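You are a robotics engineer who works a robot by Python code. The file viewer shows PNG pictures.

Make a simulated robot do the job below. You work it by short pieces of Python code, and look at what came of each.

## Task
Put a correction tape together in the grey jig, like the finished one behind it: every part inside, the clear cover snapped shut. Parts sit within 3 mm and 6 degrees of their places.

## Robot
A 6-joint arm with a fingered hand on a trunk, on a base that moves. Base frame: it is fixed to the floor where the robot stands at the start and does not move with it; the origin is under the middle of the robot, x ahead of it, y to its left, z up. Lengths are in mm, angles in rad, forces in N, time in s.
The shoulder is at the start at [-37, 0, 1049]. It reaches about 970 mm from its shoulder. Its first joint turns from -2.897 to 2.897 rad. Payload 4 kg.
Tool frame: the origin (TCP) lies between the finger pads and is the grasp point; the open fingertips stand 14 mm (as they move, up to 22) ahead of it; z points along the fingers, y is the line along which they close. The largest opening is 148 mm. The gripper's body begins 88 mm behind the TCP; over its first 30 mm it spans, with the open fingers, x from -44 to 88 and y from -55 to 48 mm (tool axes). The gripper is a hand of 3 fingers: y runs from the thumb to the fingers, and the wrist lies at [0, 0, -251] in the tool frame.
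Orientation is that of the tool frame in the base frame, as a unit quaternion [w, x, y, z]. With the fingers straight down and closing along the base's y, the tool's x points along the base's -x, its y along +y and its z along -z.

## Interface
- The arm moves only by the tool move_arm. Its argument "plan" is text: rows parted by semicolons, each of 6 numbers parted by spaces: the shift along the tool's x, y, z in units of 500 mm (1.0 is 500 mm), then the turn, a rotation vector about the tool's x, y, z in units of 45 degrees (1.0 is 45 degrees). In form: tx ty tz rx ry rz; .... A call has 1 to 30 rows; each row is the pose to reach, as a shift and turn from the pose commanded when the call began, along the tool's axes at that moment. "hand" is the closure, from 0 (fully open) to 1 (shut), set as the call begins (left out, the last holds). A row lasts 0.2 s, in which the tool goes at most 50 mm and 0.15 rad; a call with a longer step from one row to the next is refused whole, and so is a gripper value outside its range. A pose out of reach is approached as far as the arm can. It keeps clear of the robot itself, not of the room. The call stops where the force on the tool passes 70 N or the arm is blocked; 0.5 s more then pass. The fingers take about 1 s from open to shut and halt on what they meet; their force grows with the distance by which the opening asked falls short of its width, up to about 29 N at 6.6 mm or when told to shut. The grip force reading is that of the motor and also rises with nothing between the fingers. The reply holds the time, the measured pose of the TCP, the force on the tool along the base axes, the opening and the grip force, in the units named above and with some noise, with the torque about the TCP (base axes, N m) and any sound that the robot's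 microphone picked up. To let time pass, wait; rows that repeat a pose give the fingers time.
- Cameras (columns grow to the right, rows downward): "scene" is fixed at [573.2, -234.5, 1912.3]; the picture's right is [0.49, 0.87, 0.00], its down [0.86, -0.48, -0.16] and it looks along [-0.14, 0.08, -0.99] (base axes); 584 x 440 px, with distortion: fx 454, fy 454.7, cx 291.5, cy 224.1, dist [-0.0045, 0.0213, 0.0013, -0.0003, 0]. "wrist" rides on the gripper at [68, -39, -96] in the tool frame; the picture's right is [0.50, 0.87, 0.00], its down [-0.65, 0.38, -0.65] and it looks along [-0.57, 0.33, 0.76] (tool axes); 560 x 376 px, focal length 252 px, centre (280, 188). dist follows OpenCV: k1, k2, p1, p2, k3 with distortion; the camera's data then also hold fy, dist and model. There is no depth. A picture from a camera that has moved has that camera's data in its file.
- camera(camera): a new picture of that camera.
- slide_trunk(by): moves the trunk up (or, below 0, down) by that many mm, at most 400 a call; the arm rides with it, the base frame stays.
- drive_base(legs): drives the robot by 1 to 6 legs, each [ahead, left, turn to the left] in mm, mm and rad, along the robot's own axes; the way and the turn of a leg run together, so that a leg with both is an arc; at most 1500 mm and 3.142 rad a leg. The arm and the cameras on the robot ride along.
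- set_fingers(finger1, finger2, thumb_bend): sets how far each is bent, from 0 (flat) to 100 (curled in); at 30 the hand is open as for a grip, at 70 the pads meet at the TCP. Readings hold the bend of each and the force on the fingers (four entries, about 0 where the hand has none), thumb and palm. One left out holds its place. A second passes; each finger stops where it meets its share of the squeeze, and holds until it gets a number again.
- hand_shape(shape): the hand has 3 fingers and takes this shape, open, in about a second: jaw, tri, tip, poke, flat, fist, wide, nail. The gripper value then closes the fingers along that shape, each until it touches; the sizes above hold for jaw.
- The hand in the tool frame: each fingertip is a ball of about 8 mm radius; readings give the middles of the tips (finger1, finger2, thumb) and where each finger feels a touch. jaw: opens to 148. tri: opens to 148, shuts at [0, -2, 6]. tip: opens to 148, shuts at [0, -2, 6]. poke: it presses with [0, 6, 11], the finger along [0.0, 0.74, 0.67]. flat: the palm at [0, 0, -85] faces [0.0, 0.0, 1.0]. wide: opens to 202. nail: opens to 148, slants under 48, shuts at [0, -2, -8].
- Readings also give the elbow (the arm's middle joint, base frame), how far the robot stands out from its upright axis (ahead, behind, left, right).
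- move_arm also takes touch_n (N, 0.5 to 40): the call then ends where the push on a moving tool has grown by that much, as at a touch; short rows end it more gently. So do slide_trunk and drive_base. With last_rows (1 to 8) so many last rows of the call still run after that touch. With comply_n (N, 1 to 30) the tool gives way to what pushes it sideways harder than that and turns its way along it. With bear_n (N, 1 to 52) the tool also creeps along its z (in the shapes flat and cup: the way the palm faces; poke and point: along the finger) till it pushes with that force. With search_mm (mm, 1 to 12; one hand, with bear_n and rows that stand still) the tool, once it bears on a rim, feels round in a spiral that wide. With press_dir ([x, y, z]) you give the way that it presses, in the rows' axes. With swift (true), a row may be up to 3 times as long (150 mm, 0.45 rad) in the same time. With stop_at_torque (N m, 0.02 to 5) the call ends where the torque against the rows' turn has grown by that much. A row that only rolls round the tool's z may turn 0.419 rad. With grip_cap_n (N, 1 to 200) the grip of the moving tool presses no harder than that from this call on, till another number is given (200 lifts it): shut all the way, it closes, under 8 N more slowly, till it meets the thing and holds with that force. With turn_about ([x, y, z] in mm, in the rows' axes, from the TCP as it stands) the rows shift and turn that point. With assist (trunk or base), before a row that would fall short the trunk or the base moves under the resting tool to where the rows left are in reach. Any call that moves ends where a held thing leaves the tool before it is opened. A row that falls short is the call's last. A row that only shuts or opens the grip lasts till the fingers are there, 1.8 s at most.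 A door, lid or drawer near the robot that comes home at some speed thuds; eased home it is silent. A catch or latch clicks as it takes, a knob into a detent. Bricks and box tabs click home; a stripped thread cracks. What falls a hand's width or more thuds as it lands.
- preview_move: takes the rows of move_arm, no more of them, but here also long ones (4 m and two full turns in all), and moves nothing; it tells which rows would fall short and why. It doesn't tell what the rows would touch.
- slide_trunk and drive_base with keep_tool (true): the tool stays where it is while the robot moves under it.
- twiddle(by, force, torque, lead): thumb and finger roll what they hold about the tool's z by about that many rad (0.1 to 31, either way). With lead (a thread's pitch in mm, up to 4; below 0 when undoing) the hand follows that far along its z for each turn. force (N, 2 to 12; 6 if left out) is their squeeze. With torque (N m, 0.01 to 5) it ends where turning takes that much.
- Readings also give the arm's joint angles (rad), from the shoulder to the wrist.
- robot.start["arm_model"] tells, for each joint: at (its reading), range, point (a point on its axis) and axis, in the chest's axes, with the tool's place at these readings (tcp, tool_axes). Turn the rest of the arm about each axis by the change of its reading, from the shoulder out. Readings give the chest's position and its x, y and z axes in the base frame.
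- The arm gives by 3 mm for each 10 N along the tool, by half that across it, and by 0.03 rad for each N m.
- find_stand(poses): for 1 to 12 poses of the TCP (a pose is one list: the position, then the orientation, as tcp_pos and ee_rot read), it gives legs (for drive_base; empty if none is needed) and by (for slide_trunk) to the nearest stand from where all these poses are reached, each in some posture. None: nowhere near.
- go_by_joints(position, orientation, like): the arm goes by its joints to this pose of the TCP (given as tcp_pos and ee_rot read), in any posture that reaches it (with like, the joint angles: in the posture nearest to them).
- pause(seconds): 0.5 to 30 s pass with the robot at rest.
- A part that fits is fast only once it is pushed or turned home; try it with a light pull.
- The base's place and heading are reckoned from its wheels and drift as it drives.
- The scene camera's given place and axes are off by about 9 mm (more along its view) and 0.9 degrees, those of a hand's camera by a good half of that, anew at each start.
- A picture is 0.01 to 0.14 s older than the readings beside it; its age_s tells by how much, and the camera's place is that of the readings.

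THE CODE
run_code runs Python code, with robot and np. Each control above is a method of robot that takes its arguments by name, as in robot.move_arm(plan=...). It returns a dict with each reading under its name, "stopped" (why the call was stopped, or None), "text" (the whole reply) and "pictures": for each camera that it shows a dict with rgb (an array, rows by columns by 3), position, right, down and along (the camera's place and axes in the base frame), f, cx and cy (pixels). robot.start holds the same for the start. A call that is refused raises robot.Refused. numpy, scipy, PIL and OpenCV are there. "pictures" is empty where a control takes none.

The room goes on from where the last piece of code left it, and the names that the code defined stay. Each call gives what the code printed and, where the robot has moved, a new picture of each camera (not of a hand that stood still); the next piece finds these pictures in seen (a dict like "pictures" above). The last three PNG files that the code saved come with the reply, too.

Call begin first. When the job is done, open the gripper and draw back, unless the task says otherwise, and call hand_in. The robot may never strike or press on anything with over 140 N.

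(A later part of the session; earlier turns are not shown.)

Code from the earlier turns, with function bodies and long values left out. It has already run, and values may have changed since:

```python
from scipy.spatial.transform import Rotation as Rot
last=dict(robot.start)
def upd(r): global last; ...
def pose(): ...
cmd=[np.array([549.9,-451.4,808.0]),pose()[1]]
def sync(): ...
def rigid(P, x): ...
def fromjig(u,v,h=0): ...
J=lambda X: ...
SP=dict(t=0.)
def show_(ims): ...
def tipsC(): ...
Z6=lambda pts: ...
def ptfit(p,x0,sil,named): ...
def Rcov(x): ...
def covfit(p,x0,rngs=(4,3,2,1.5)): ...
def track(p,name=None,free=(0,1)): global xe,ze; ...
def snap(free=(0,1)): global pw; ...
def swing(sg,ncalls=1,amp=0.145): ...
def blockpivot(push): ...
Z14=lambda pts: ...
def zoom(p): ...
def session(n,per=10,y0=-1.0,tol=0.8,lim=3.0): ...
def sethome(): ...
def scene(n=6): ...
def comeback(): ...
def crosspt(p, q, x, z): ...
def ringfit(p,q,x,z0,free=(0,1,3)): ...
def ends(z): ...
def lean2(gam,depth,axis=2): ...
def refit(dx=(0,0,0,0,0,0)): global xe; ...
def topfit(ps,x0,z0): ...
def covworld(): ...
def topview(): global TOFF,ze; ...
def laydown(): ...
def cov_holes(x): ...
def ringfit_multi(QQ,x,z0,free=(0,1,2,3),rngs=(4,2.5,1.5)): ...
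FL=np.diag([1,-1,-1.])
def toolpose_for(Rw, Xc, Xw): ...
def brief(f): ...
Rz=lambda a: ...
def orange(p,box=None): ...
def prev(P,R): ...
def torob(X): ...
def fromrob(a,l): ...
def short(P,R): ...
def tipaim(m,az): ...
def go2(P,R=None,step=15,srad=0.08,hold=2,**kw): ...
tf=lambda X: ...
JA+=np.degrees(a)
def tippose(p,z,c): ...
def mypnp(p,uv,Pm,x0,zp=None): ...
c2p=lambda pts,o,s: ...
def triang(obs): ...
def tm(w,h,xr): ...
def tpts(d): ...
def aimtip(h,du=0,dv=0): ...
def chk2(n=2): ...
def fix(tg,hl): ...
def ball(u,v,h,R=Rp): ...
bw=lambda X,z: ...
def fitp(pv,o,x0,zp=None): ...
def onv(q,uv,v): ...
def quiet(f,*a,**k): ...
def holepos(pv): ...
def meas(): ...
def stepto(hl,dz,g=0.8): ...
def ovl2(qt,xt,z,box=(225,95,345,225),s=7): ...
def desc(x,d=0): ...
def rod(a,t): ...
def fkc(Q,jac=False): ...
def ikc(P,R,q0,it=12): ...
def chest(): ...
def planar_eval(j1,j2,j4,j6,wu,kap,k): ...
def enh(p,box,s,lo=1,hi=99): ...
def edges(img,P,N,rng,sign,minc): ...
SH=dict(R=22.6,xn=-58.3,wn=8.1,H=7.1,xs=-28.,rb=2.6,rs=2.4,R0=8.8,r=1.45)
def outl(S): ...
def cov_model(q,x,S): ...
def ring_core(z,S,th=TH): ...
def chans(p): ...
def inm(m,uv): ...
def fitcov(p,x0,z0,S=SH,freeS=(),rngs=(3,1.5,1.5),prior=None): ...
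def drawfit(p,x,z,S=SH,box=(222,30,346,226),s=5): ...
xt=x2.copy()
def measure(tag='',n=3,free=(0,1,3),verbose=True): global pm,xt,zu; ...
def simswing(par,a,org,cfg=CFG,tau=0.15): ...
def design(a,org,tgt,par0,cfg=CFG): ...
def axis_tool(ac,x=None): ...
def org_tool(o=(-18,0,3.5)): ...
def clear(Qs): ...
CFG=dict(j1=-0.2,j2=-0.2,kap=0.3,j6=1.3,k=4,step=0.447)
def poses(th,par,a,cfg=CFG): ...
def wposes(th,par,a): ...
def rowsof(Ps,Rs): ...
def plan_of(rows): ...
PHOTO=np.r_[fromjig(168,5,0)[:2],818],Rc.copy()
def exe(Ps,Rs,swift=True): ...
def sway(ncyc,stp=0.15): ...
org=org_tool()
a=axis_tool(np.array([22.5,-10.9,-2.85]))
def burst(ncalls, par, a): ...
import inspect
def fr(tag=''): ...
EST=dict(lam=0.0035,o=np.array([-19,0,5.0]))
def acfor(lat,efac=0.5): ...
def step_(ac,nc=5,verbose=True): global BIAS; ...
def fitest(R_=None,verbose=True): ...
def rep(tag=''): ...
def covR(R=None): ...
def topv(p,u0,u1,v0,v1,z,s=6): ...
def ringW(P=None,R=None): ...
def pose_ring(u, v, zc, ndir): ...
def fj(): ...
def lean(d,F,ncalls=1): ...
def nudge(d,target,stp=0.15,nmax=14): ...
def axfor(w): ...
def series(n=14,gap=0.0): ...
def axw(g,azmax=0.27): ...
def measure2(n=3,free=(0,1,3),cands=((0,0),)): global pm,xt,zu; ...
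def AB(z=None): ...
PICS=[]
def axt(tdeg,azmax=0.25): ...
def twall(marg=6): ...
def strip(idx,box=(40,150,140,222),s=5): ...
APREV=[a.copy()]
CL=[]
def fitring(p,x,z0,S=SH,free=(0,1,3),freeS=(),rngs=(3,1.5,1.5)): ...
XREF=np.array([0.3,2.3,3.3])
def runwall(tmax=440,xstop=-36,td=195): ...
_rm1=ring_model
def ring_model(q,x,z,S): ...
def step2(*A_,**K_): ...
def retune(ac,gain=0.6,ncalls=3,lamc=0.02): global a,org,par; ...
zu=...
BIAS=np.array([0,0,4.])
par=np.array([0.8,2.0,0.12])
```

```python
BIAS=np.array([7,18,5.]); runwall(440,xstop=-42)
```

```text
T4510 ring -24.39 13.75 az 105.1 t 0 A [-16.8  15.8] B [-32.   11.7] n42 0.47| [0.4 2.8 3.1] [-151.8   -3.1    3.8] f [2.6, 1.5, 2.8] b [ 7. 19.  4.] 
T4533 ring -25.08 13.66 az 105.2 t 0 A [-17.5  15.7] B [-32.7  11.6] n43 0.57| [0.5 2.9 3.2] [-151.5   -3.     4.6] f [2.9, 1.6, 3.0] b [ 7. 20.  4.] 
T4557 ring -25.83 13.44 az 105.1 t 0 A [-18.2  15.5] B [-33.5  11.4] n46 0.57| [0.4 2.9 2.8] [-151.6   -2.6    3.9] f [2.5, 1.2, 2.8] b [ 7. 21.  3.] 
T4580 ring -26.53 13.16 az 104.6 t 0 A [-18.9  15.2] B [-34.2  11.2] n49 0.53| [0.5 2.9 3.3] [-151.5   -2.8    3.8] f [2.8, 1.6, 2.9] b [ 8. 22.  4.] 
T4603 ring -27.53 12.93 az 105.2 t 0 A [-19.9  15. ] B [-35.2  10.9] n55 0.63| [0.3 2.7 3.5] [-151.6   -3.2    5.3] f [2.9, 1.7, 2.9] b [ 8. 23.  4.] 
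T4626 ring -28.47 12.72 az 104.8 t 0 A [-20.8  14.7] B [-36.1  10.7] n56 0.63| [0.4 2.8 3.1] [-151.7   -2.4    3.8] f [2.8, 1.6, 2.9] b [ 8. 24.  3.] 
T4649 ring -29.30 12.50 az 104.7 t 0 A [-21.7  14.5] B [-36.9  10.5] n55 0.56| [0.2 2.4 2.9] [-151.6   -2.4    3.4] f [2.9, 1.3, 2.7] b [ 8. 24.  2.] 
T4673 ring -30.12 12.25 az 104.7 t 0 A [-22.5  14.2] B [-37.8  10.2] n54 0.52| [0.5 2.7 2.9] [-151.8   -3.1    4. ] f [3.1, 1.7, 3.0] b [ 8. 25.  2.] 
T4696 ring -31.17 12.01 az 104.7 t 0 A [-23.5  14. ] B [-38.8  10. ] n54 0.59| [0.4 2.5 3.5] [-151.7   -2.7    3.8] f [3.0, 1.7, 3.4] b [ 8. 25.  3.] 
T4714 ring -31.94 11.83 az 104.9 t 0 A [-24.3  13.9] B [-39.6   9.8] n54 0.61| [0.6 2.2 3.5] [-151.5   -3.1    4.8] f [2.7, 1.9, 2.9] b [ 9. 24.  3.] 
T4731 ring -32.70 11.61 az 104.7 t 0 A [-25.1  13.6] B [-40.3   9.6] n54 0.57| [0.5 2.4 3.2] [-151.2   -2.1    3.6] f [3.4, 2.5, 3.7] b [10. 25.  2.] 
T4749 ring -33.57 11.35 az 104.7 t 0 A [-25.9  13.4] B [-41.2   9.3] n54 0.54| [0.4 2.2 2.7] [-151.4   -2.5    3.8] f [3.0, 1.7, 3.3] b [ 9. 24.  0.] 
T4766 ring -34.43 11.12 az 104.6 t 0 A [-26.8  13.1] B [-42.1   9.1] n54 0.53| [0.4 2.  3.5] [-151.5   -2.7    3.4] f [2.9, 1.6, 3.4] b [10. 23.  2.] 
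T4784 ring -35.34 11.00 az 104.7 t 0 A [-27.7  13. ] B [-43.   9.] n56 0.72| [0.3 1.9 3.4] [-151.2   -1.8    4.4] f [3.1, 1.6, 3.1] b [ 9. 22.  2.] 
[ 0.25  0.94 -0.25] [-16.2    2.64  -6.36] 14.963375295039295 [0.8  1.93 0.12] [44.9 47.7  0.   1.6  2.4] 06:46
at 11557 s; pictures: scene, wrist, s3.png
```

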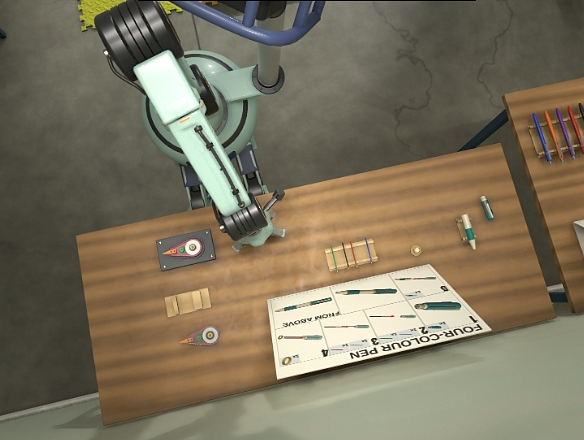

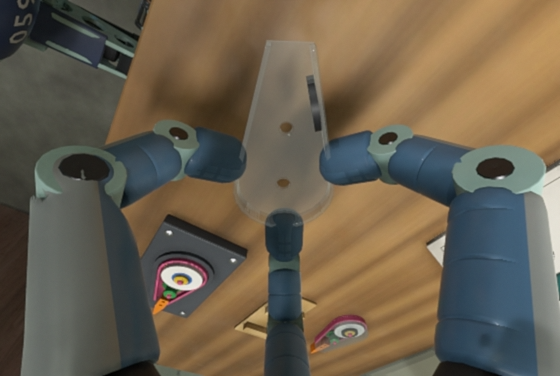

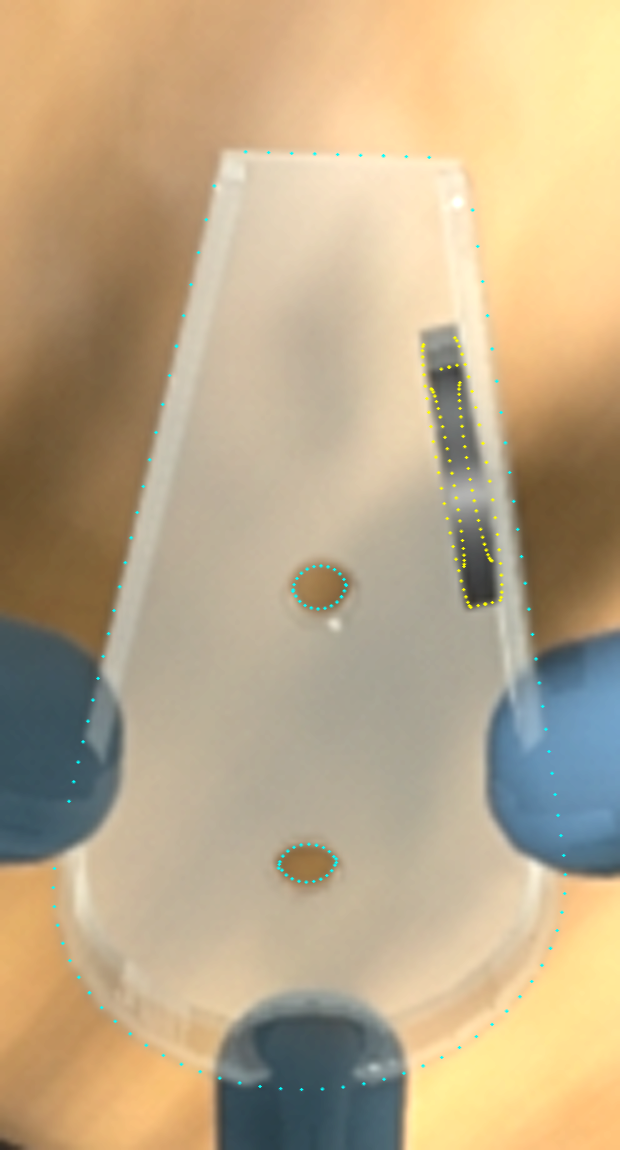

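```python
runwall(400,xstop=-42.5)
```

```text
T4802 ring -36.34 10.59 az 104.3 t 0 A [-28.7  12.5] B [-44.    8.6] n56 0.42| [0.6 2.7 3.2] [-151.2   -2.8    3.6] f [3.6, 2.4, 4.0] b [11. 24.  1.] 
T4819 ring -37.35 10.32 az 104.3 t 0 A [-29.7  12.3] B [-45.    8.4] n56 0.44| [0.5 2.1 3.2] [-151.1   -2.7    3.5] f [3.7, 2.7, 4.2] b [11. 23.  1.] 
T4837 ring -38.38 10.00 az 104.2 t 0 A [-30.7  11.9] B [-46.    8.1] n56 0.33| [0.5 2.  3.4] [-150.9   -3.1    3.5] f [3.9, 2.7, 4.4] b [12. 22.  1.] 
T4854 ring -39.53 9.67 az 104.2 t 0 A [-31.9  11.6] B [-47.2   7.7] n56 0.33| [0.6 2.1 3.3] [-150.8   -2.8    3.3] f [3.7, 2.6, 4.1] b [13. 21.  1.] 
T4872 ring -40.68 9.34 az 104.2 t 0 A [-33.   11.3] B [-48.3   7.4] n56 0.26| [0.6 2.  3.3] [-150.6   -3.1    3.3] f [3.5, 2.8, 4.2] b [13. 21.  2.] 
T4890 ring -41.88 8.96 az 103.4 t 0 A [-34.2  10.8] B [-49.6   7.1] n55 0.29| [0.5 2.1 3.3] [-150.3   -2.8    3.2] f [3.5, 2.8, 4.0] b [14. 20.  2.] 
T4907 ring -42.52 8.56 az 102.4 t 0 A [-34.8  10.3] B [-50.2   6.9] n52 0.49| [0.6 2.1 3.3] [-150.    -2.9    2.8] f [3.5, 2.7, 4.0] b [14. 20.  1.] 
[ 0.11  0.96 -0.25] [-22.3    0.85  -6.51] 21.322716518685077 [0.8 1.9 0.2] [45.8 50.4  0.   1.5  2.3] 06:50
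at 11749 s; pictures: scene, wrist, s4.png
```

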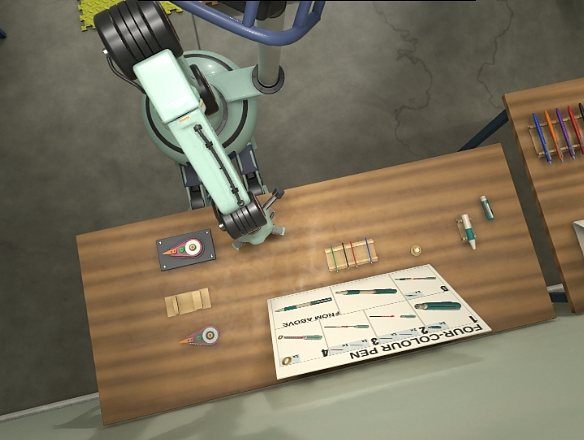

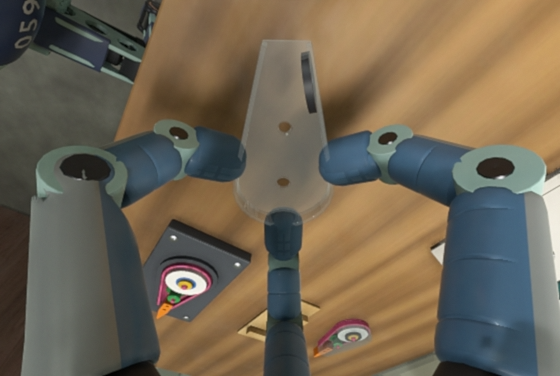

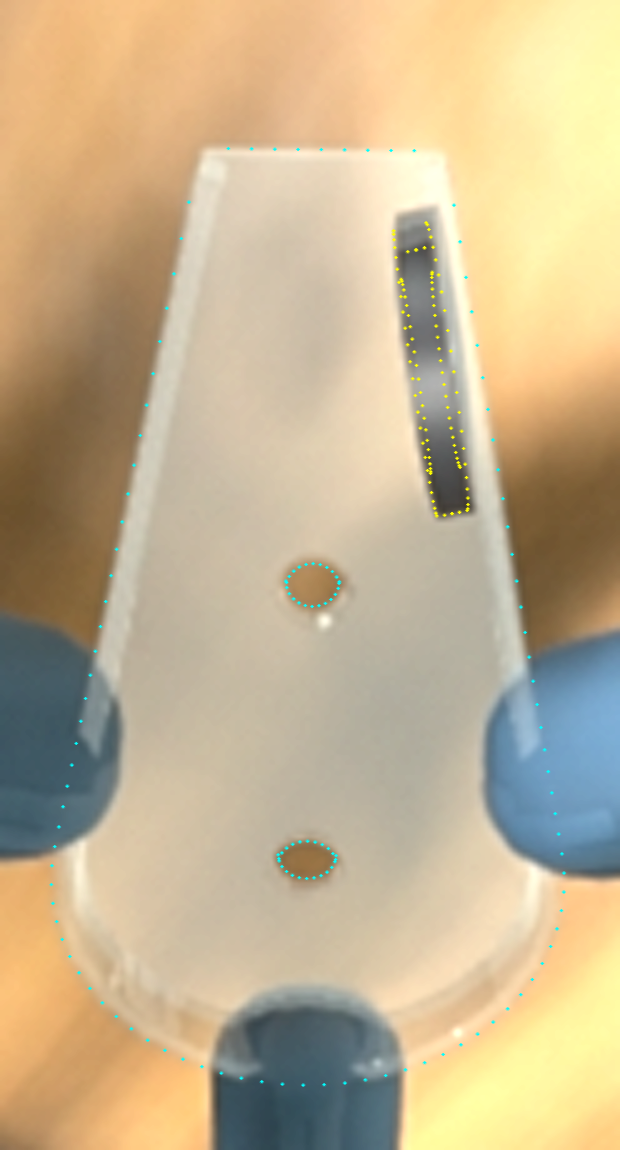

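```python
BS=np.array([10,15.]); SPOT=(150,-20); NOSE=JA-48; ZLOW=[760.3+12.3+4.0]
def lowpose(th,piv):
    # cover level, underside at ZLOW, pivot (flipped tool frame xy) over SPOT
    Rc_=Rot.from_rotvec([0,0,np.radians(NOSE+180)+th]).as_matrix(); R=Rc_@Rcov(xt).T@FL
    X=fromjig(*SPOT); X[2]=ZLOW[0]; pc=Rcov(xt).T@(np.r_[piv,xt[2]]-xt[:3]); pc[2]=0
    return X-R@FL@rigid(pc[None],xt)[0],R
def pivot(nc):
    want=np.clip((XREF-xt[:3])[:2]*0.6/(nc*0.025),-12,12); o=rigid(np.array([[-20.5,0,0]]),xt)[0][:2]; return o-(want-BS),want
def spinstep(nc=1,stp=0.4,nrows=None,pred=1.0):
    global BS
    upd(robot.pause(seconds=0.5)); sync(); x0=xt.copy(); piv,w=pivot(nc); PR=[lowpose(k*stp,piv) for k in range(-2,3)]
    go2(*PR[2],step=10,hold=0); cyc=[1,2,1,0,-1,-2,-1,0]; pos=7; ok=True
    for c in range(nc):
        n=28 if nrows is None else nrows; ks=[cyc[(pos+i)%8]+2 for i in range(1,n+1)]; pos=(pos+n)%8
        ok=exe([PR[k][0] for k in ks],[PR[k][1] for k in ks]); SP['t']+=n*0.2
        if not ok: break
    v=np.array([-0.965,-0.26])*pred*nc
    q=measure2(free=(0,1,3),cands=((0,0),v*0.6,v*1.2)); BS=np.clip(BS+0.25*((xt[:2]-x0[:2])/(nc*0.025)-w),-35,35); A_,B_=AB(); ff=[last['finger forces'][i] for i in (0,1,4)]
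    PICS.append((SP['t'],pm['rgb'][0:230,200:370].copy()))
    print('T%d ring %.2f %.2f az %.1f A %s B %s n%d %.2f| %s %s %.2f f %s b %s'%(SP['t'],zu[0],zu[1],np.degrees(zu[3]),A_.round(1),B_.round(1),q[2],q[3],xt[:3].round(1),np.degrees(xt[3:]).round(1),q[1],ff,BS.round(0)))
    return ok and np.abs(xt[:3]-XREF).max()<1.6 and np.abs(np.degrees(xt[4:])).max()<8 and min(ff)>0.6
piv,w=pivot(1); P,R=lowpose(0,piv); print(J(P),prev(P+[0,0,20],R))
upd(robot.pause(seconds=0.5)); sync(); go2([P[0],P[1],812],R,step=10,srad=0.12); go2(P+[0,0,6],R,step=6); upd(robot.pause(seconds=0.5)); sync(); go2(P,R,step=1,touch_n=1.0)
print(measure2(free=(0,1,3)),zu[:2],xt[:3],np.degrees(xt[3:]),last['joint angles'],J(ringW(*pose()))); show_([drawfit(pm,xt,zu,box=(222,0,346,240))])
```

```text
[121.6   8.9 773.2] every row is in reach
fingertips at the last pose, as now bent (base frame): [[378.0, -280.0, 802.0], [336.0, -275.0, 799.0], [360.0, -237.0, 801.0]]
([66, 24, 24], np.float64(0.2664085852137427), 55, np.float64(0.5894874385551363)) [-42.08   8.54] [0.5  2.09 3.37] [-150.24   -3.56    3.49] [-0.099, -0.122, 0.0, 2.423, 0.056, 0.565, 1.419] [144.9 -28.7 774.2]
at 11758 s; pictures: scene, wrist, s5.png
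```

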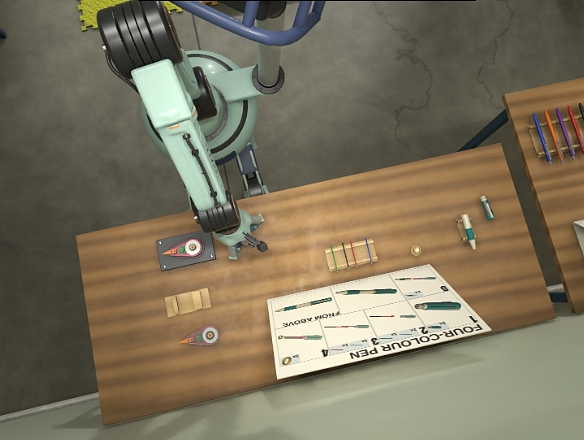

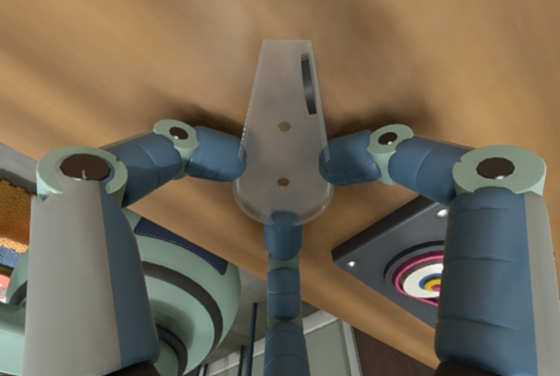

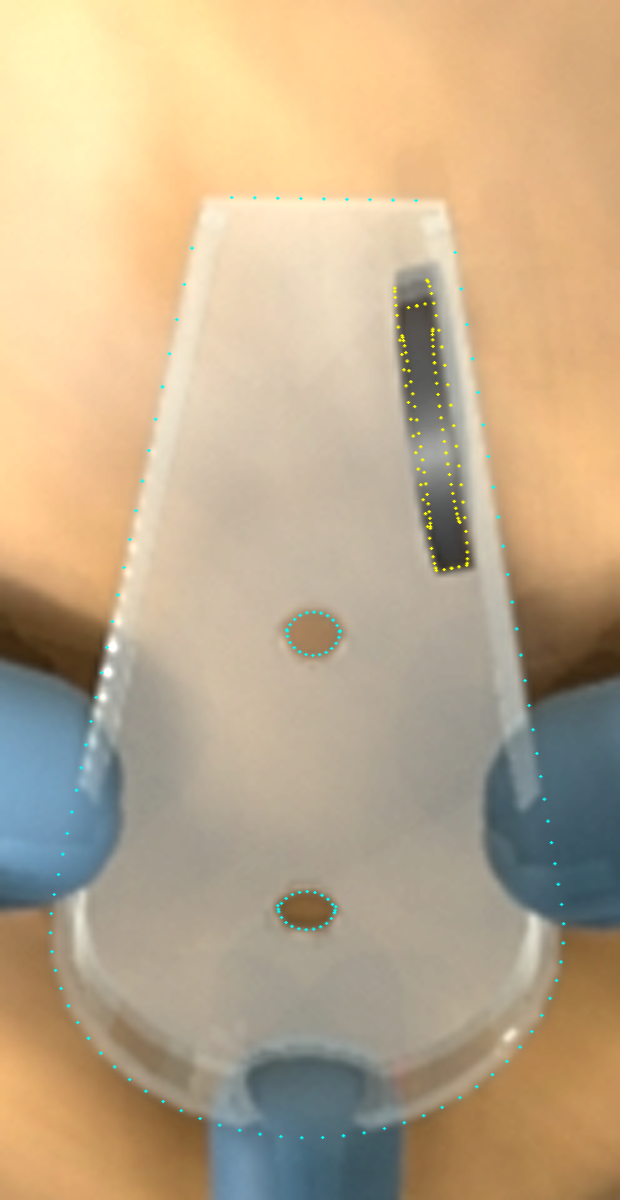

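```python
SPOT=(168,-42); zu[:2]=[-42.5,8.56]; ims=[]
for i in range(3):
    ok=spinstep(1,pred=0.5); ims.append(drawfit(pm,xt,zu,box=(240,0,340,140)))
    if not ok: break
print(last['joint angles']); show_(ims)
```

```text
T4913 ring -42.27 8.76 az 103.0 A [-34.6  10.5] B [-50.   7.] n55 0.54| [0.8 2.2 3.7] [-150.6   -2.7    4.2] 0.32 f [3.1, 1.7, 3.7] b [15. 15.]
T4918 ring -42.36 8.66 az 103.2 A [-34.7  10.5] B [-50.1   6.8] n56 0.43| [1.  2.7 3.2] [-151.1   -3.4    3.7] 0.31 f [3.1, 1.5, 3.4] b [19. 19.]
T4924 ring -42.48 8.66 az 103.3 A [-34.8  10.5] B [-50.2   6.8] n56 0.46| [1.4 3.  3.1] [-151.3   -3.8    4.5] 0.32 f [3.0, 1.8, 3.2] b [26. 25.]
[-0.073, -0.101, 0.0, 2.4, 0.094, 0.56, 1.339]
at 11784 s; pictures: scene, wrist, s6.png
```

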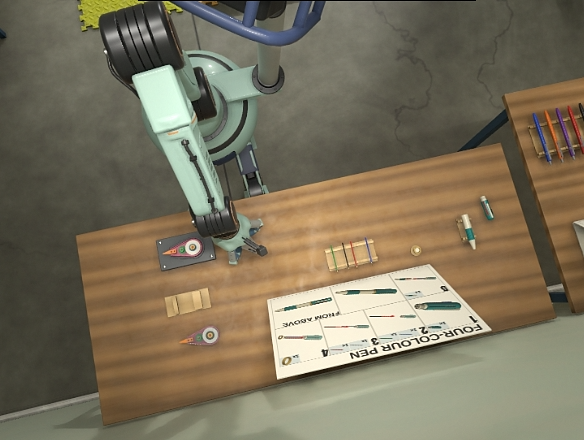

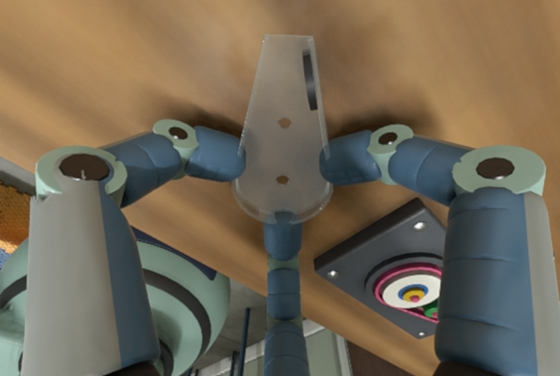

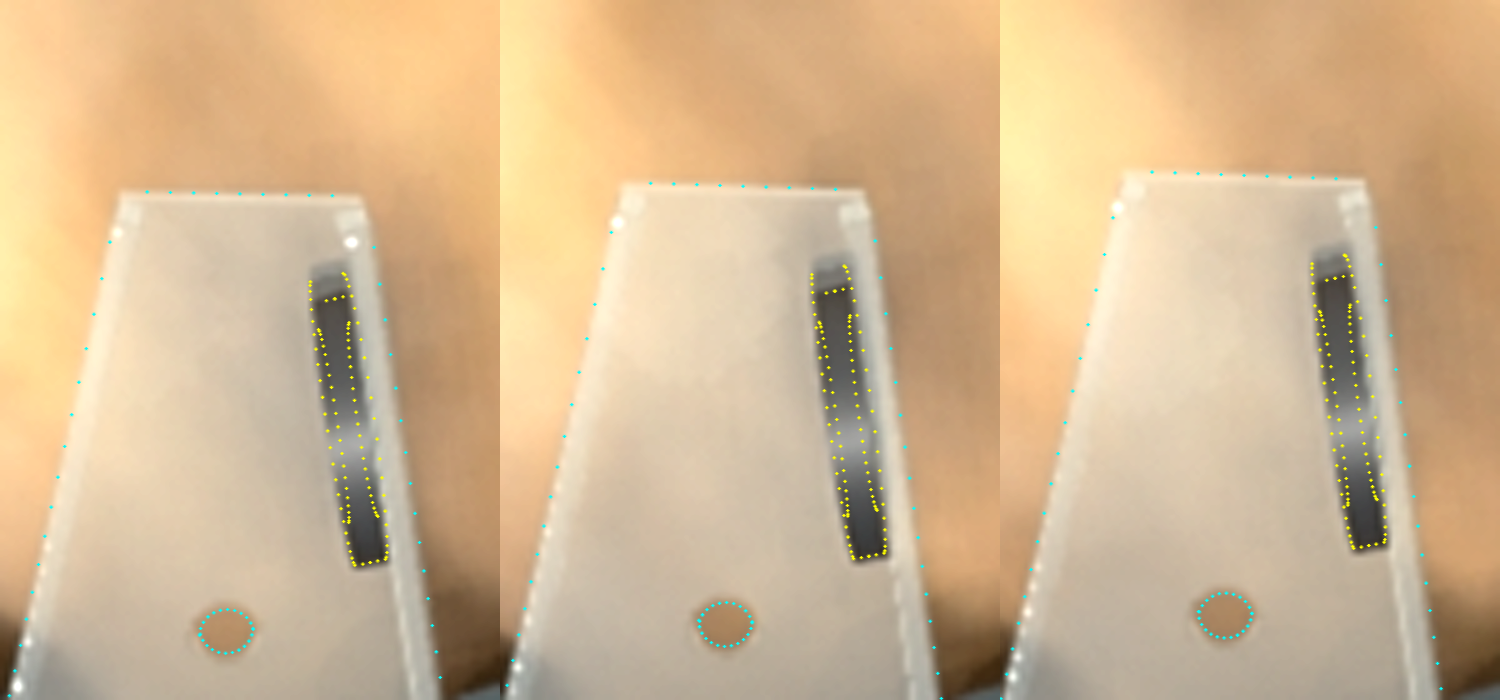

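```python
upd(robot.pause(seconds=0.5)); sync(); go2(cmd[0]+[0,0,40],step=10); go2(*PHOTO,step=15,srad=0.12); print(measure2(free=(0,1,3)),zu[:2],xt[:3])
def axv(g,azmax=0.25):
    # axis for in-plane drift along g (deg), little drift along z
    r=zu[:3]-EST['o']; w_=np.array([np.cos(np.radians(g)),np.sin(np.radians(g)),0]); n_=np.array([w_[1],-w_[0],0]); best=None
    for az_ in np.linspace(-azmax,azmax,21):
        ps=np.radians(np.arange(-180,180,0.25)); A_=np.c_[np.sqrt(1-az_**2)*np.cos(ps),np.sqrt(1-az_**2)*np.sin(ps),np.full(len(ps),az_)]
        V=r-(A_@r)[:,None]*A_; c=np.abs(V@n_)*5+np.abs(V[:,2])*0.5-0.3*(V@w_)+100*(V@w_<3); k=np.argmin(c)
        if best is None or c[k]<best[0]: best=(c[k],A_[k],V[k])
    return best[1],best[2]
for g in (180,195,210):
    ac,v=axv(g); print(g,ac.round(2),v.round(1))
    for i in range(3):
        ok=step2(ac,2,pred=195)
        if not ok or zu[0]<-44: break
    if not ok or zu[0]<-44: break
strip(list(range(-9,0)),box=(60,10,140,110),s=5)
```

```text
([67, 24, 24], np.float64(0.35767167281928225), 55, np.float64(0.6197222884310268)) [-42.25   8.96] [1.47 3.03 2.92]
180 [-0.07 -0.97  0.25] [-22.4   0.   -6.3]
T4936 ring -42.04 8.96 az 103.3 t 0 A [-34.4  10.8] B [-49.7   7.1] n56 0.67| [0.4 2.4 3.5] [-151.6   -2.5    4. ] f [2.8, 1.8, 2.9] b [11. 18.  4.] 
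T4948 ring -42.26 8.81 az 102.4 t 0 A [-34.5  10.5] B [-50.    7.1] n55 0.54| [0.5 2.5 3.3] [-151.1   -3.     3.7] f [2.4, 1.7, 2.9] b [12. 19.  3.] 
T4960 ring -42.33 8.80 az 102.4 t 0 A [-34.6  10.5] B [-50.    7.1] n55 0.47| [0.2 2.3 2.8] [-151.1   -2.6    3.2] f [2.7, 1.3, 2.9] b [11. 19.  0.] 
195 [ 0.19 -0.95  0.25] [-19.1  -5.1  -5. ]
T4972 ring -42.13 8.79 az 102.1 t 0 A [-34.4  10.4] B [-49.9   7.1] n55 0.54| [0.5 2.3 3.6] [-151.6   -2.8    3.5] f [2.8, 1.7, 3.0] b [12. 19.  3.] 
T4984 ring -43.06 8.66 az 102.8 t 0 A [-35.4  10.4] B [-50.8   6.9] n55 0.57| [0.6 2.5 3.5] [-152.2   -3.     3.1] f [3.6, 2.5, 3.9] b [13. 20.  3.] 
T4996 ring -43.85 8.48 az 102.8 t 0 A [-36.1  10.2] B [-51.5   6.7] n56 0.61| [0.4 2.  3.3] [-152.3   -3.6    3.7] f [2.8, 1.6, 3.0] b [13. 18.  3.] 
210 [ 0.44 -0.86  0.25] [-14.8  -8.5  -3.7]
T5008 ring -44.48 8.26 az 103.0 t 0 A [-36.8  10. ] B [-52.2   6.5] n55 0.60| [0.2 2.3 3.4] [-153.6   -2.6    3.2] f [3.1, 2.4, 3.5] b [12. 19.  4.]
at 11932 s; pictures: scene, wrist, strip.png
```

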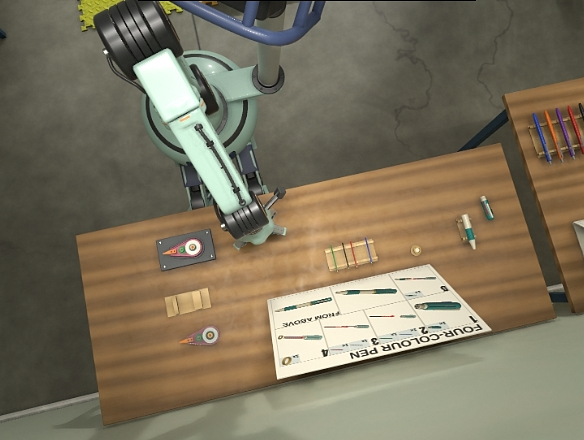

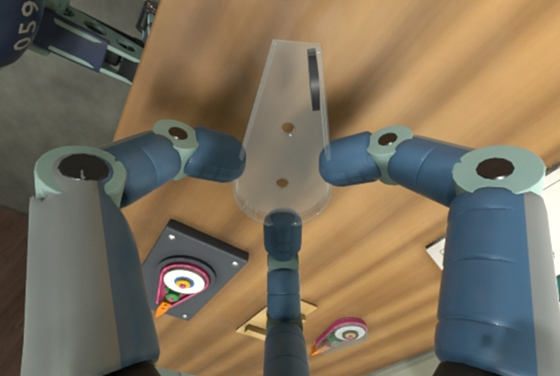

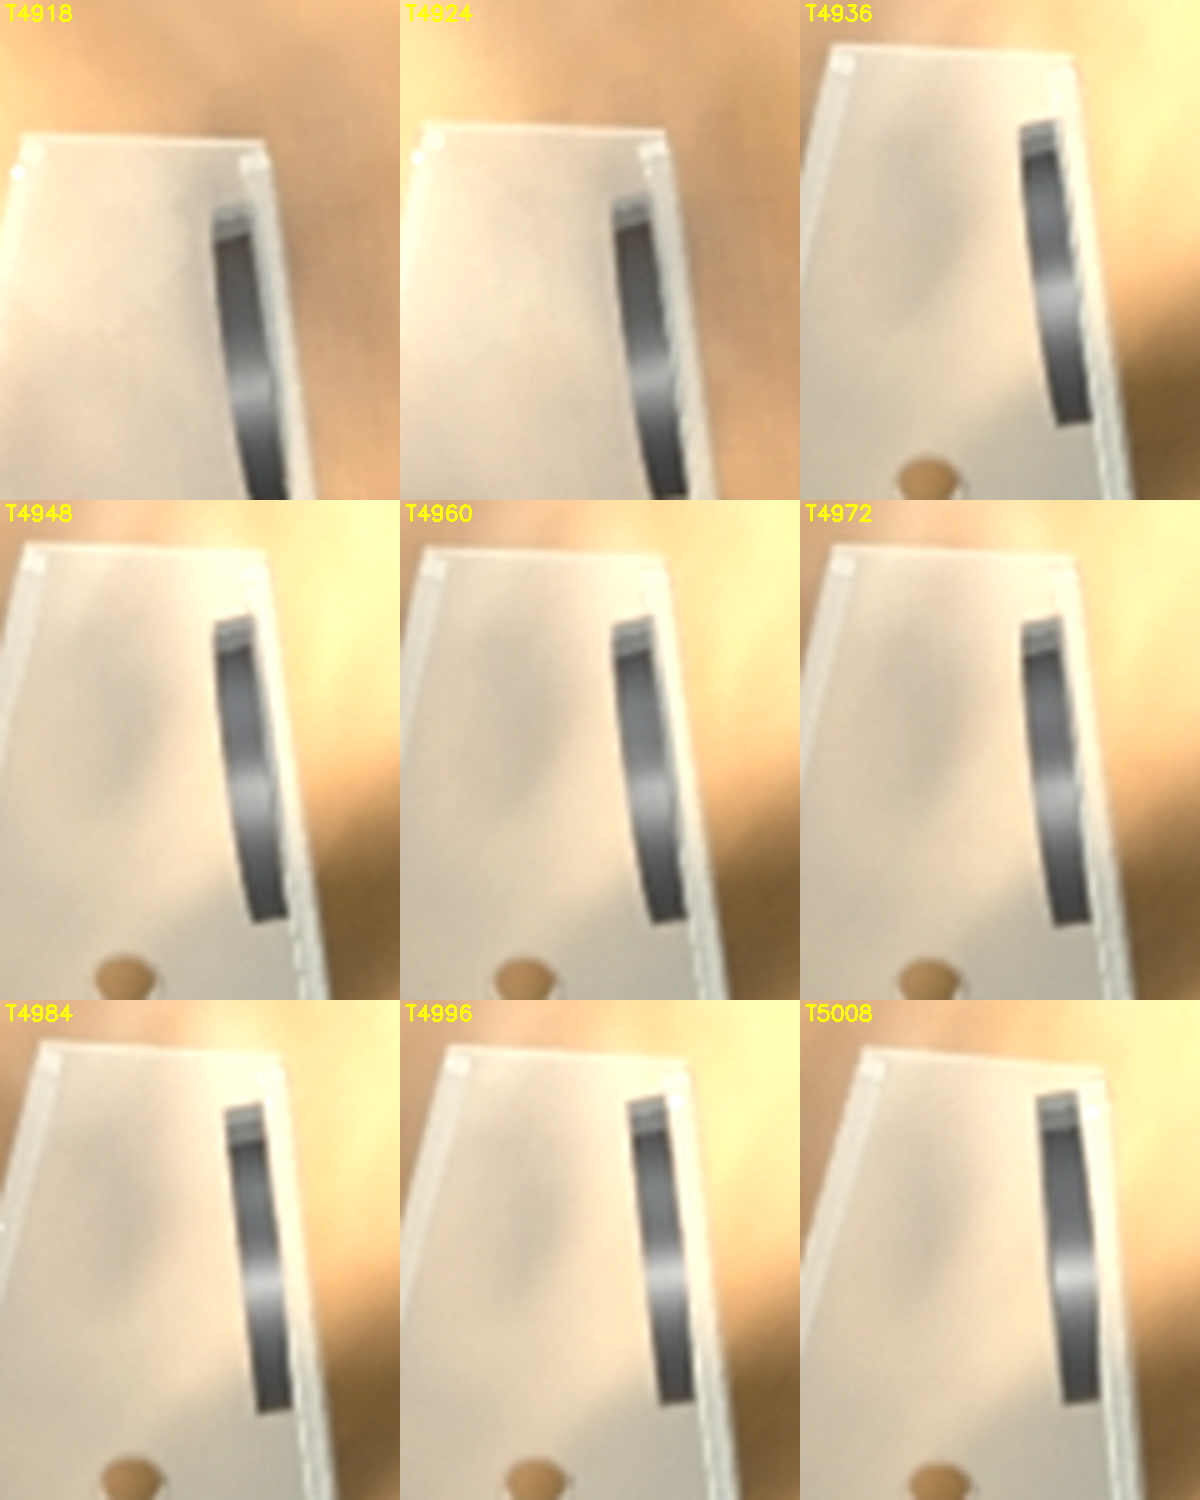

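```python
for i in range(8):
    if AB()[1][0]<-54.3: break
    ac,v=axv(198)
    if not step2(ac,2 if AB()[1][0]>-53.6 else 1,pred=195): break
strip(list(range(-3,0)),box=(60,5,140,110),s=5); show_([drawfit(pm,xt,zu,box=(240,0,340,140),s=6)])
```

```text
T5020 ring -45.36 7.79 az 102.2 t 0 A [-37.6   9.5] B [-53.1   6.1] n56 0.51| [0.5 2.  3.1] [-152.9   -3.1    2.8] f [3.0, 1.8, 3.3] b [14. 17.  2.] 
T5032 ring -46.28 7.45 az 101.6 t 0 A [-38.5   9. ] B [-54.    5.9] n56 0.39| [0.3 2.2 3.3] [-153.1   -3.2    2.2] f [3.4, 2.5, 3.9] b [13. 17.  3.] 
T5038 ring -46.70 7.33 az 101.3 t 0 A [-39.    8.9] B [-54.4   5.8] n55 0.36| [0.4 2.2 3.5] [-152.9   -3.8    2.3] f [2.7, 1.9, 2.9] b [15. 16.  5.]
at 11990 s; pictures: scene, wrist, strip.png, s0.png
```

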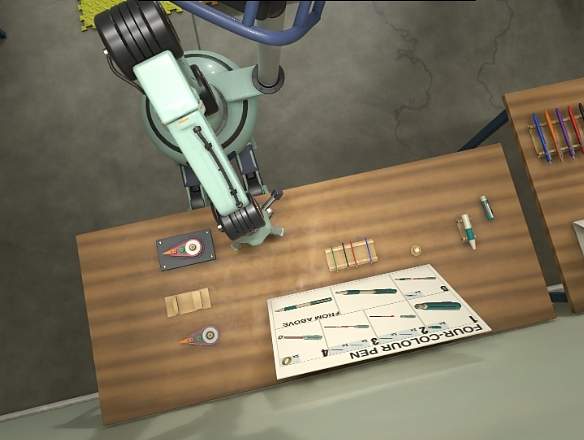

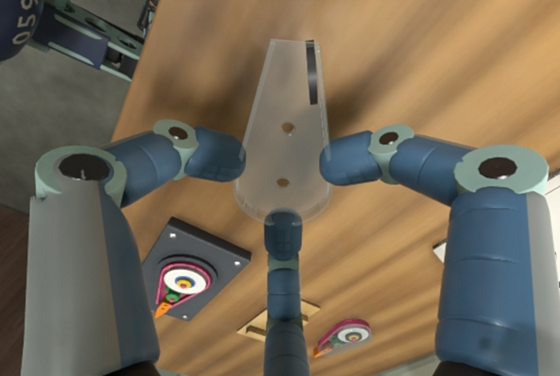

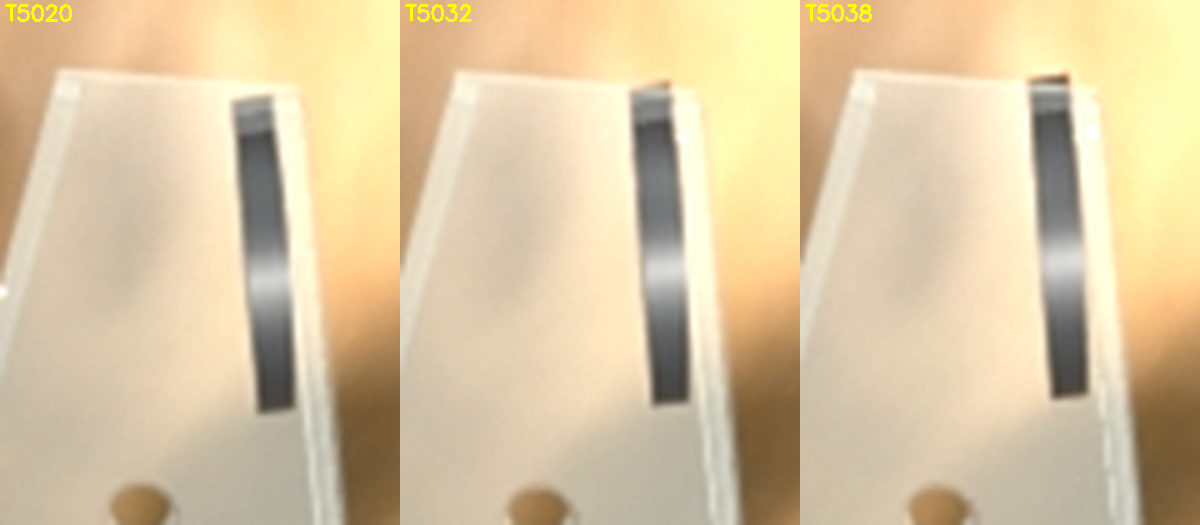

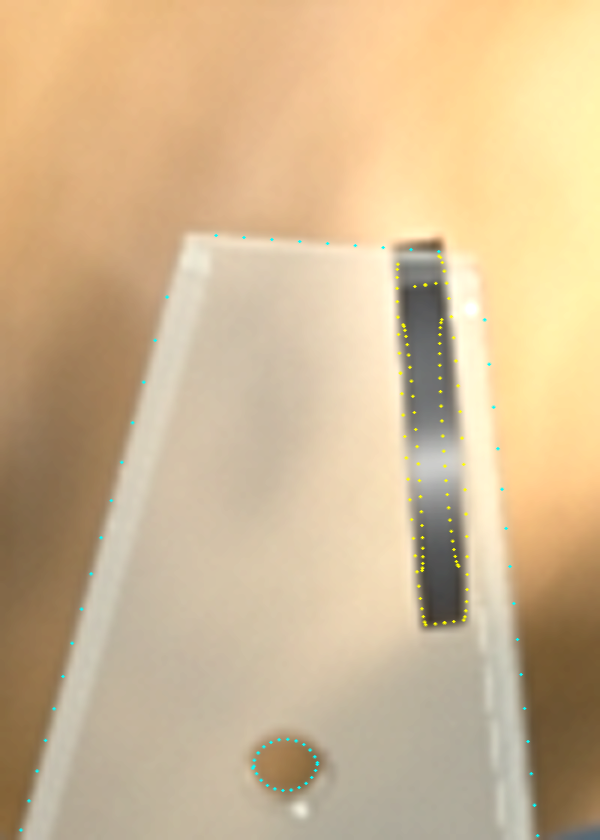

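```python
ring_model=_rm1
def pivot(nc): return np.array([0.,0.]),np.zeros(2)
SPOT=(150,-22); P,R=lowpose(0,(0,0)); upd(robot.pause(seconds=0.5)); sync(); go2([P[0],P[1],812],R,step=10,srad=0.12); go2(P+[0,0,6],R,step=6); upd(robot.pause(seconds=0.5)); sync(); go2(P,R,step=1,touch_n=1.0)
print(measure2(free=(0,1,3)),zu[:2],xt[:3],np.degrees(xt[3:]),last['joint angles'],J(ringW(*pose()))); ims=[drawfit(pm,xt,zu,box=(260,0,340,130),s=4)]
for i in range(5):
    ok=spinstep(1,pred=0.6); ims.append(drawfit(pm,xt,zu,box=(260,0,340,130),s=4))
    if not ok: break
show_(ims)
```

```text
([68, 24, 24], np.float64(0.3223115346218679), 55, np.float64(0.24464887111756337)) [-46.58   7.22] [0.45 2.21 3.62] [-153.06   -4.48    2.74] [-0.162, -0.031, 0.0, 2.309, 0.061, 0.602, 1.433] [176.2 -61.9 772.8]
T5043 ring -47.90 7.14 az 102.3 A [-40.2   8.8] B [-55.6   5.5] n52 0.53| [0.7 2.5 3.7] [-153.    -3.     3.1] 0.34 f [3.0, 2.0, 3.3] b [29. 28.]
T5049 ring -48.51 7.06 az 103.2 A [-40.8   8.9] B [-56.2   5.3] n51 0.50| [1.1 2.9 3.3] [-153.1   -3.9    3.3] 0.30 f [3.1, 1.8, 3.3] b [33. 31.]
T5054 ring -49.06 7.12 az 103.6 A [-41.4   9. ] B [-56.7   5.3] n50 0.72| [1.4 3.  3.2] [-153.1   -3.5    3.8] 0.32 f [3.0, 1.7, 3.4] b [35. 32.]
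T5060 ring -49.60 7.06 az 103.9 A [-41.9   9. ] B [-57.3   5.2] n51 0.67| [1.7 3.3 3.2] [-152.9   -4.     4.5] 0.34 f [2.9, 1.6, 3.3] b [35. 35.]
T5066 ring -50.20 6.87 az 103.5 A [-42.5   8.7] B [-57.9   5. ] n51 0.63| [1.8 3.3 2.9] [-153.    -3.9    3.8] 0.33 f [3.0, 1.3, 3.3] b [35. 35.]
at 12049 s; pictures: scene, wrist, s1.png
```

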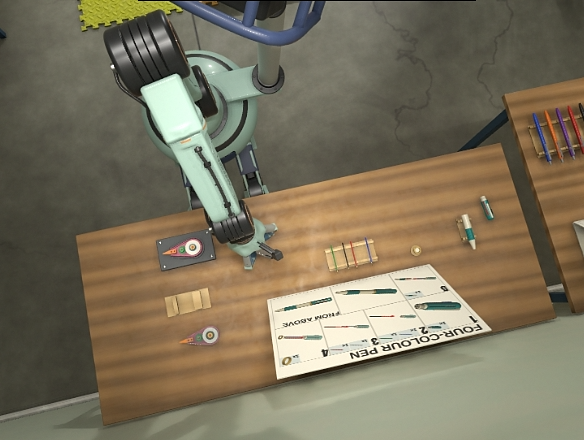

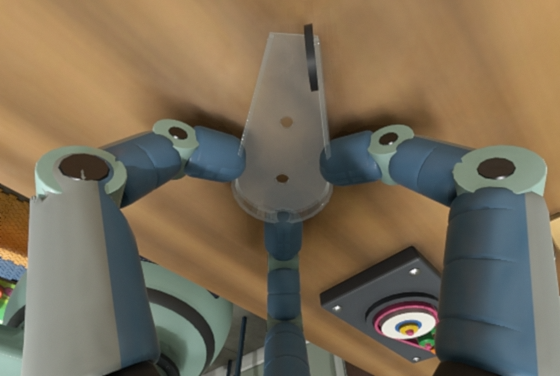

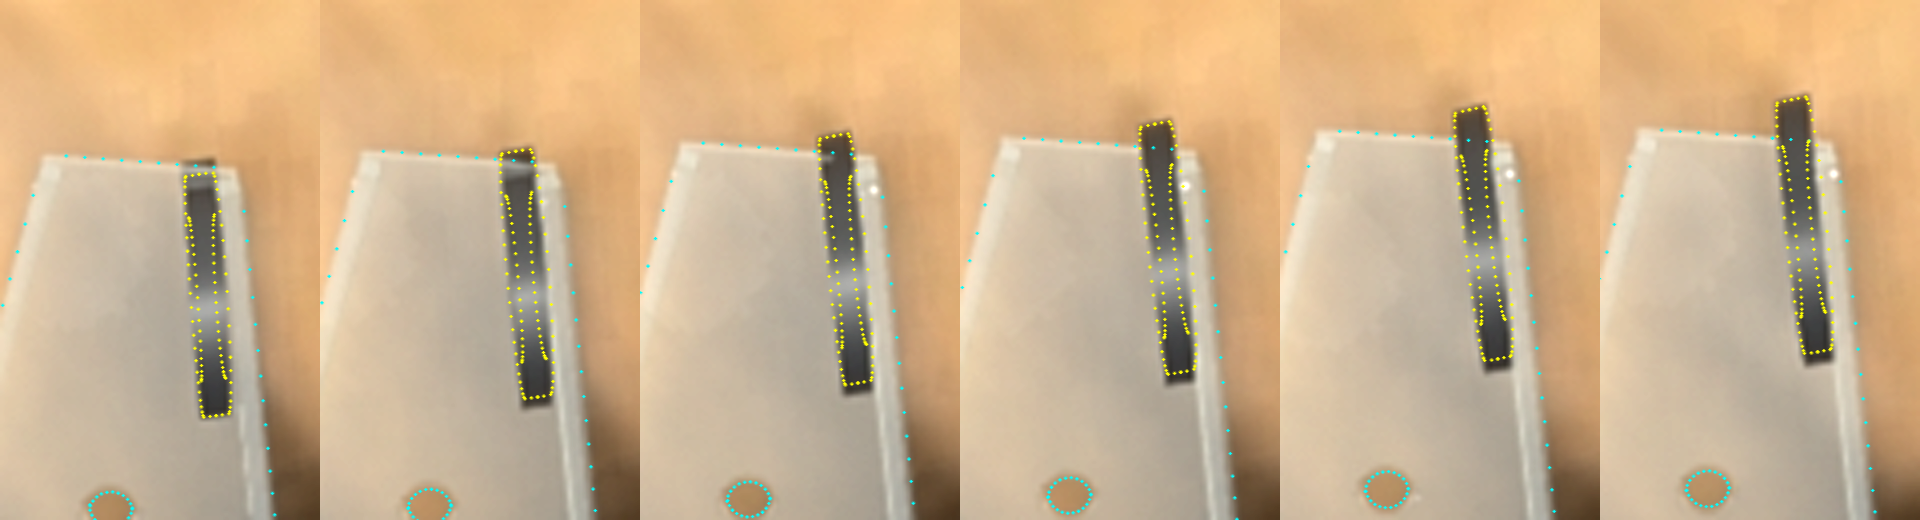

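```python
SH.update(Ro=10.35,Ri=6.8); ims=[]
for i in range(4):
    spinstep(1,pred=0.7); ims.append(drawfit(pm,xt,zu,box=(260,0,340,130),s=5))
    if np.abs(xt[:3]-XREF).max()>2.6 or min(last['finger forces'][i] for i in (0,1,4))<0.6: break
show_(ims)
```

```text
T5071 ring -50.44 6.94 az 102.7 A [-42.7   8.7] B [-58.1   5.2] n47 0.61| [2.2 3.7 2.8] [-152.9   -3.7    4.7] 0.33 f [2.9, 1.5, 2.9] b [35. 35.]
T5077 ring -51.53 5.77 az 100.8 A [-43.8   7.2] B [-59.3   4.3] n51 0.35| [2.3 3.7 2.8] [-152.9   -4.9    5.3] 0.36 f [3.1, 1.5, 3.3] b [35. 35.]
T5082 ring -53.10 5.74 az 100.9 A [-45.3   7.2] B [-60.9   4.3] n52 0.39| [2.4 3.8 2.7] [-153.    -4.     4.4] 0.36 f [3.0, 1.3, 3.3] b [35. 35.]
T5088 ring -53.81 5.86 az 101.1 A [-46.1   7.4] B [-61.6   4.3] n52 0.55| [3.  4.2 2.5] [-152.7   -4.     5.2] 0.36 f [2.9, 1.9, 3.3] b [35. 35.]
at 12080 s; pictures: scene, wrist, s2.png
```

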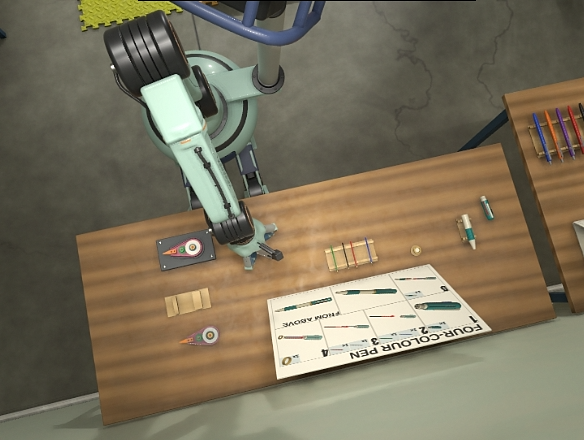

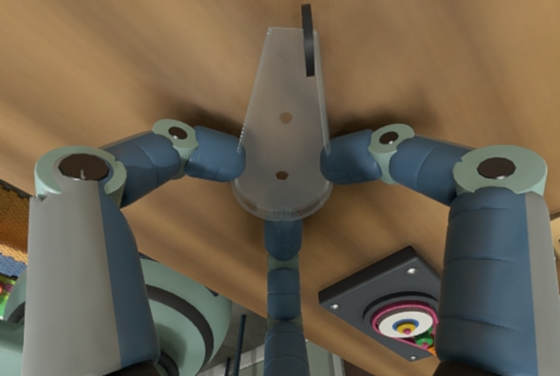

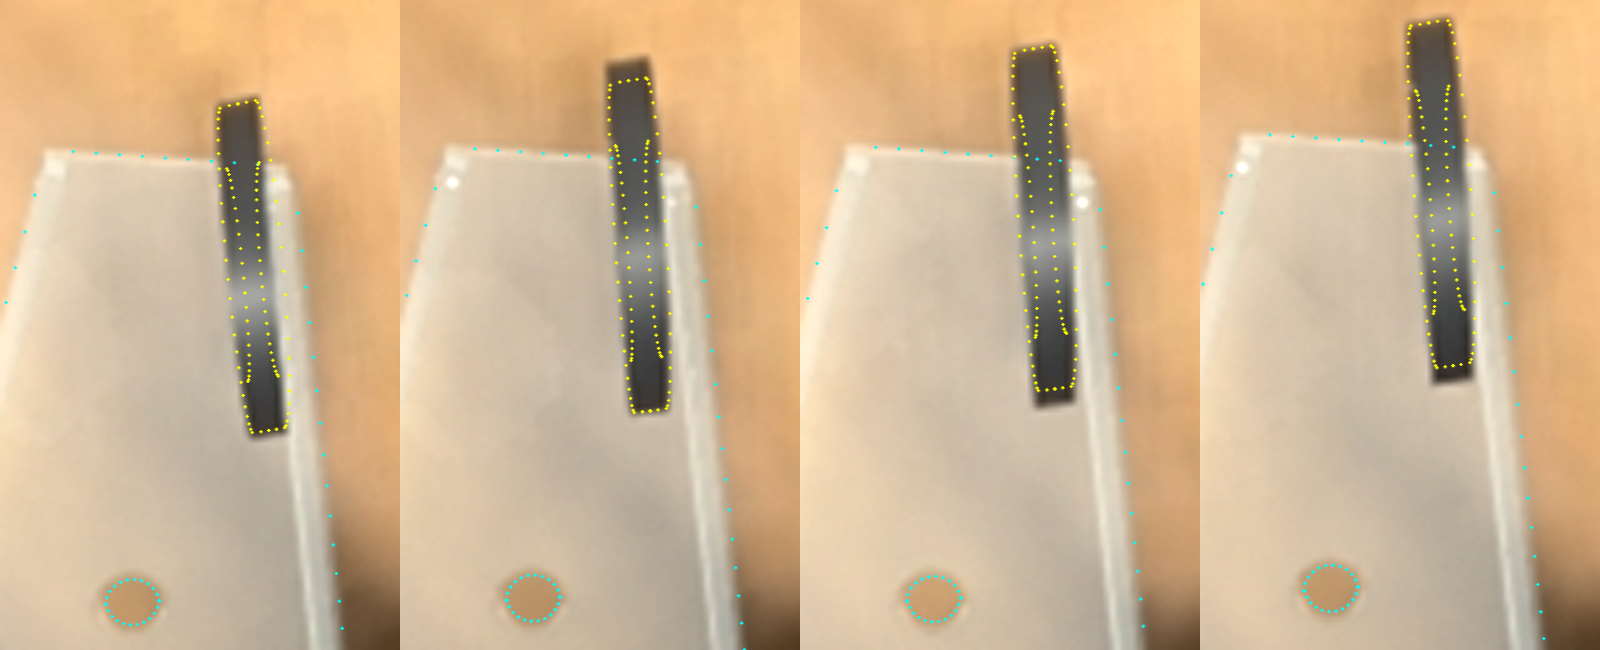

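```python
src=inspect.getsource(fitring).replace("(z2[2]-z0[2])/0.3","(z2[2]-z0[2])/2.0"); exec(src)
zu[2]=2; zu[0]=-54
for k in range(2):
    zu,_,nr,rr=fitring(pm,xt,zu,free=(0,1,2,3,4),rngs=(4,3,2,1.5)); print(zu[:3].round(2),np.degrees(zu[3:]).round(1),nr,rr)
im0=drawfit(pm,xt,zu,box=(260,0,340,130),s=5)
upd(robot.pause(seconds=0.5)); sync(); go2(cmd[0]+[0,0,40],step=10); go2(*PHOTO,step=15,srad=0.12); print(measure2(free=(0,1,2,3)),zu[:3],xt[:3]); show_([im0,drawfit(pm,xt,zu,box=(260,0,340,130),s=5)])
```

```text
[-53.65   5.52   2.89] [101.    2.1] 56 0.19571617893727464
[-53.65   5.52   2.9 ] [101.    2.1] 56 0.19483778686836728
([63, 24, 24], np.float64(0.3762524360710972), 56, np.float64(0.3723881995167838)) [-53.67   5.85   1.72] [2.97 4.08 2.23]
at 12085 s; pictures: scene, wrist, s3.png
```

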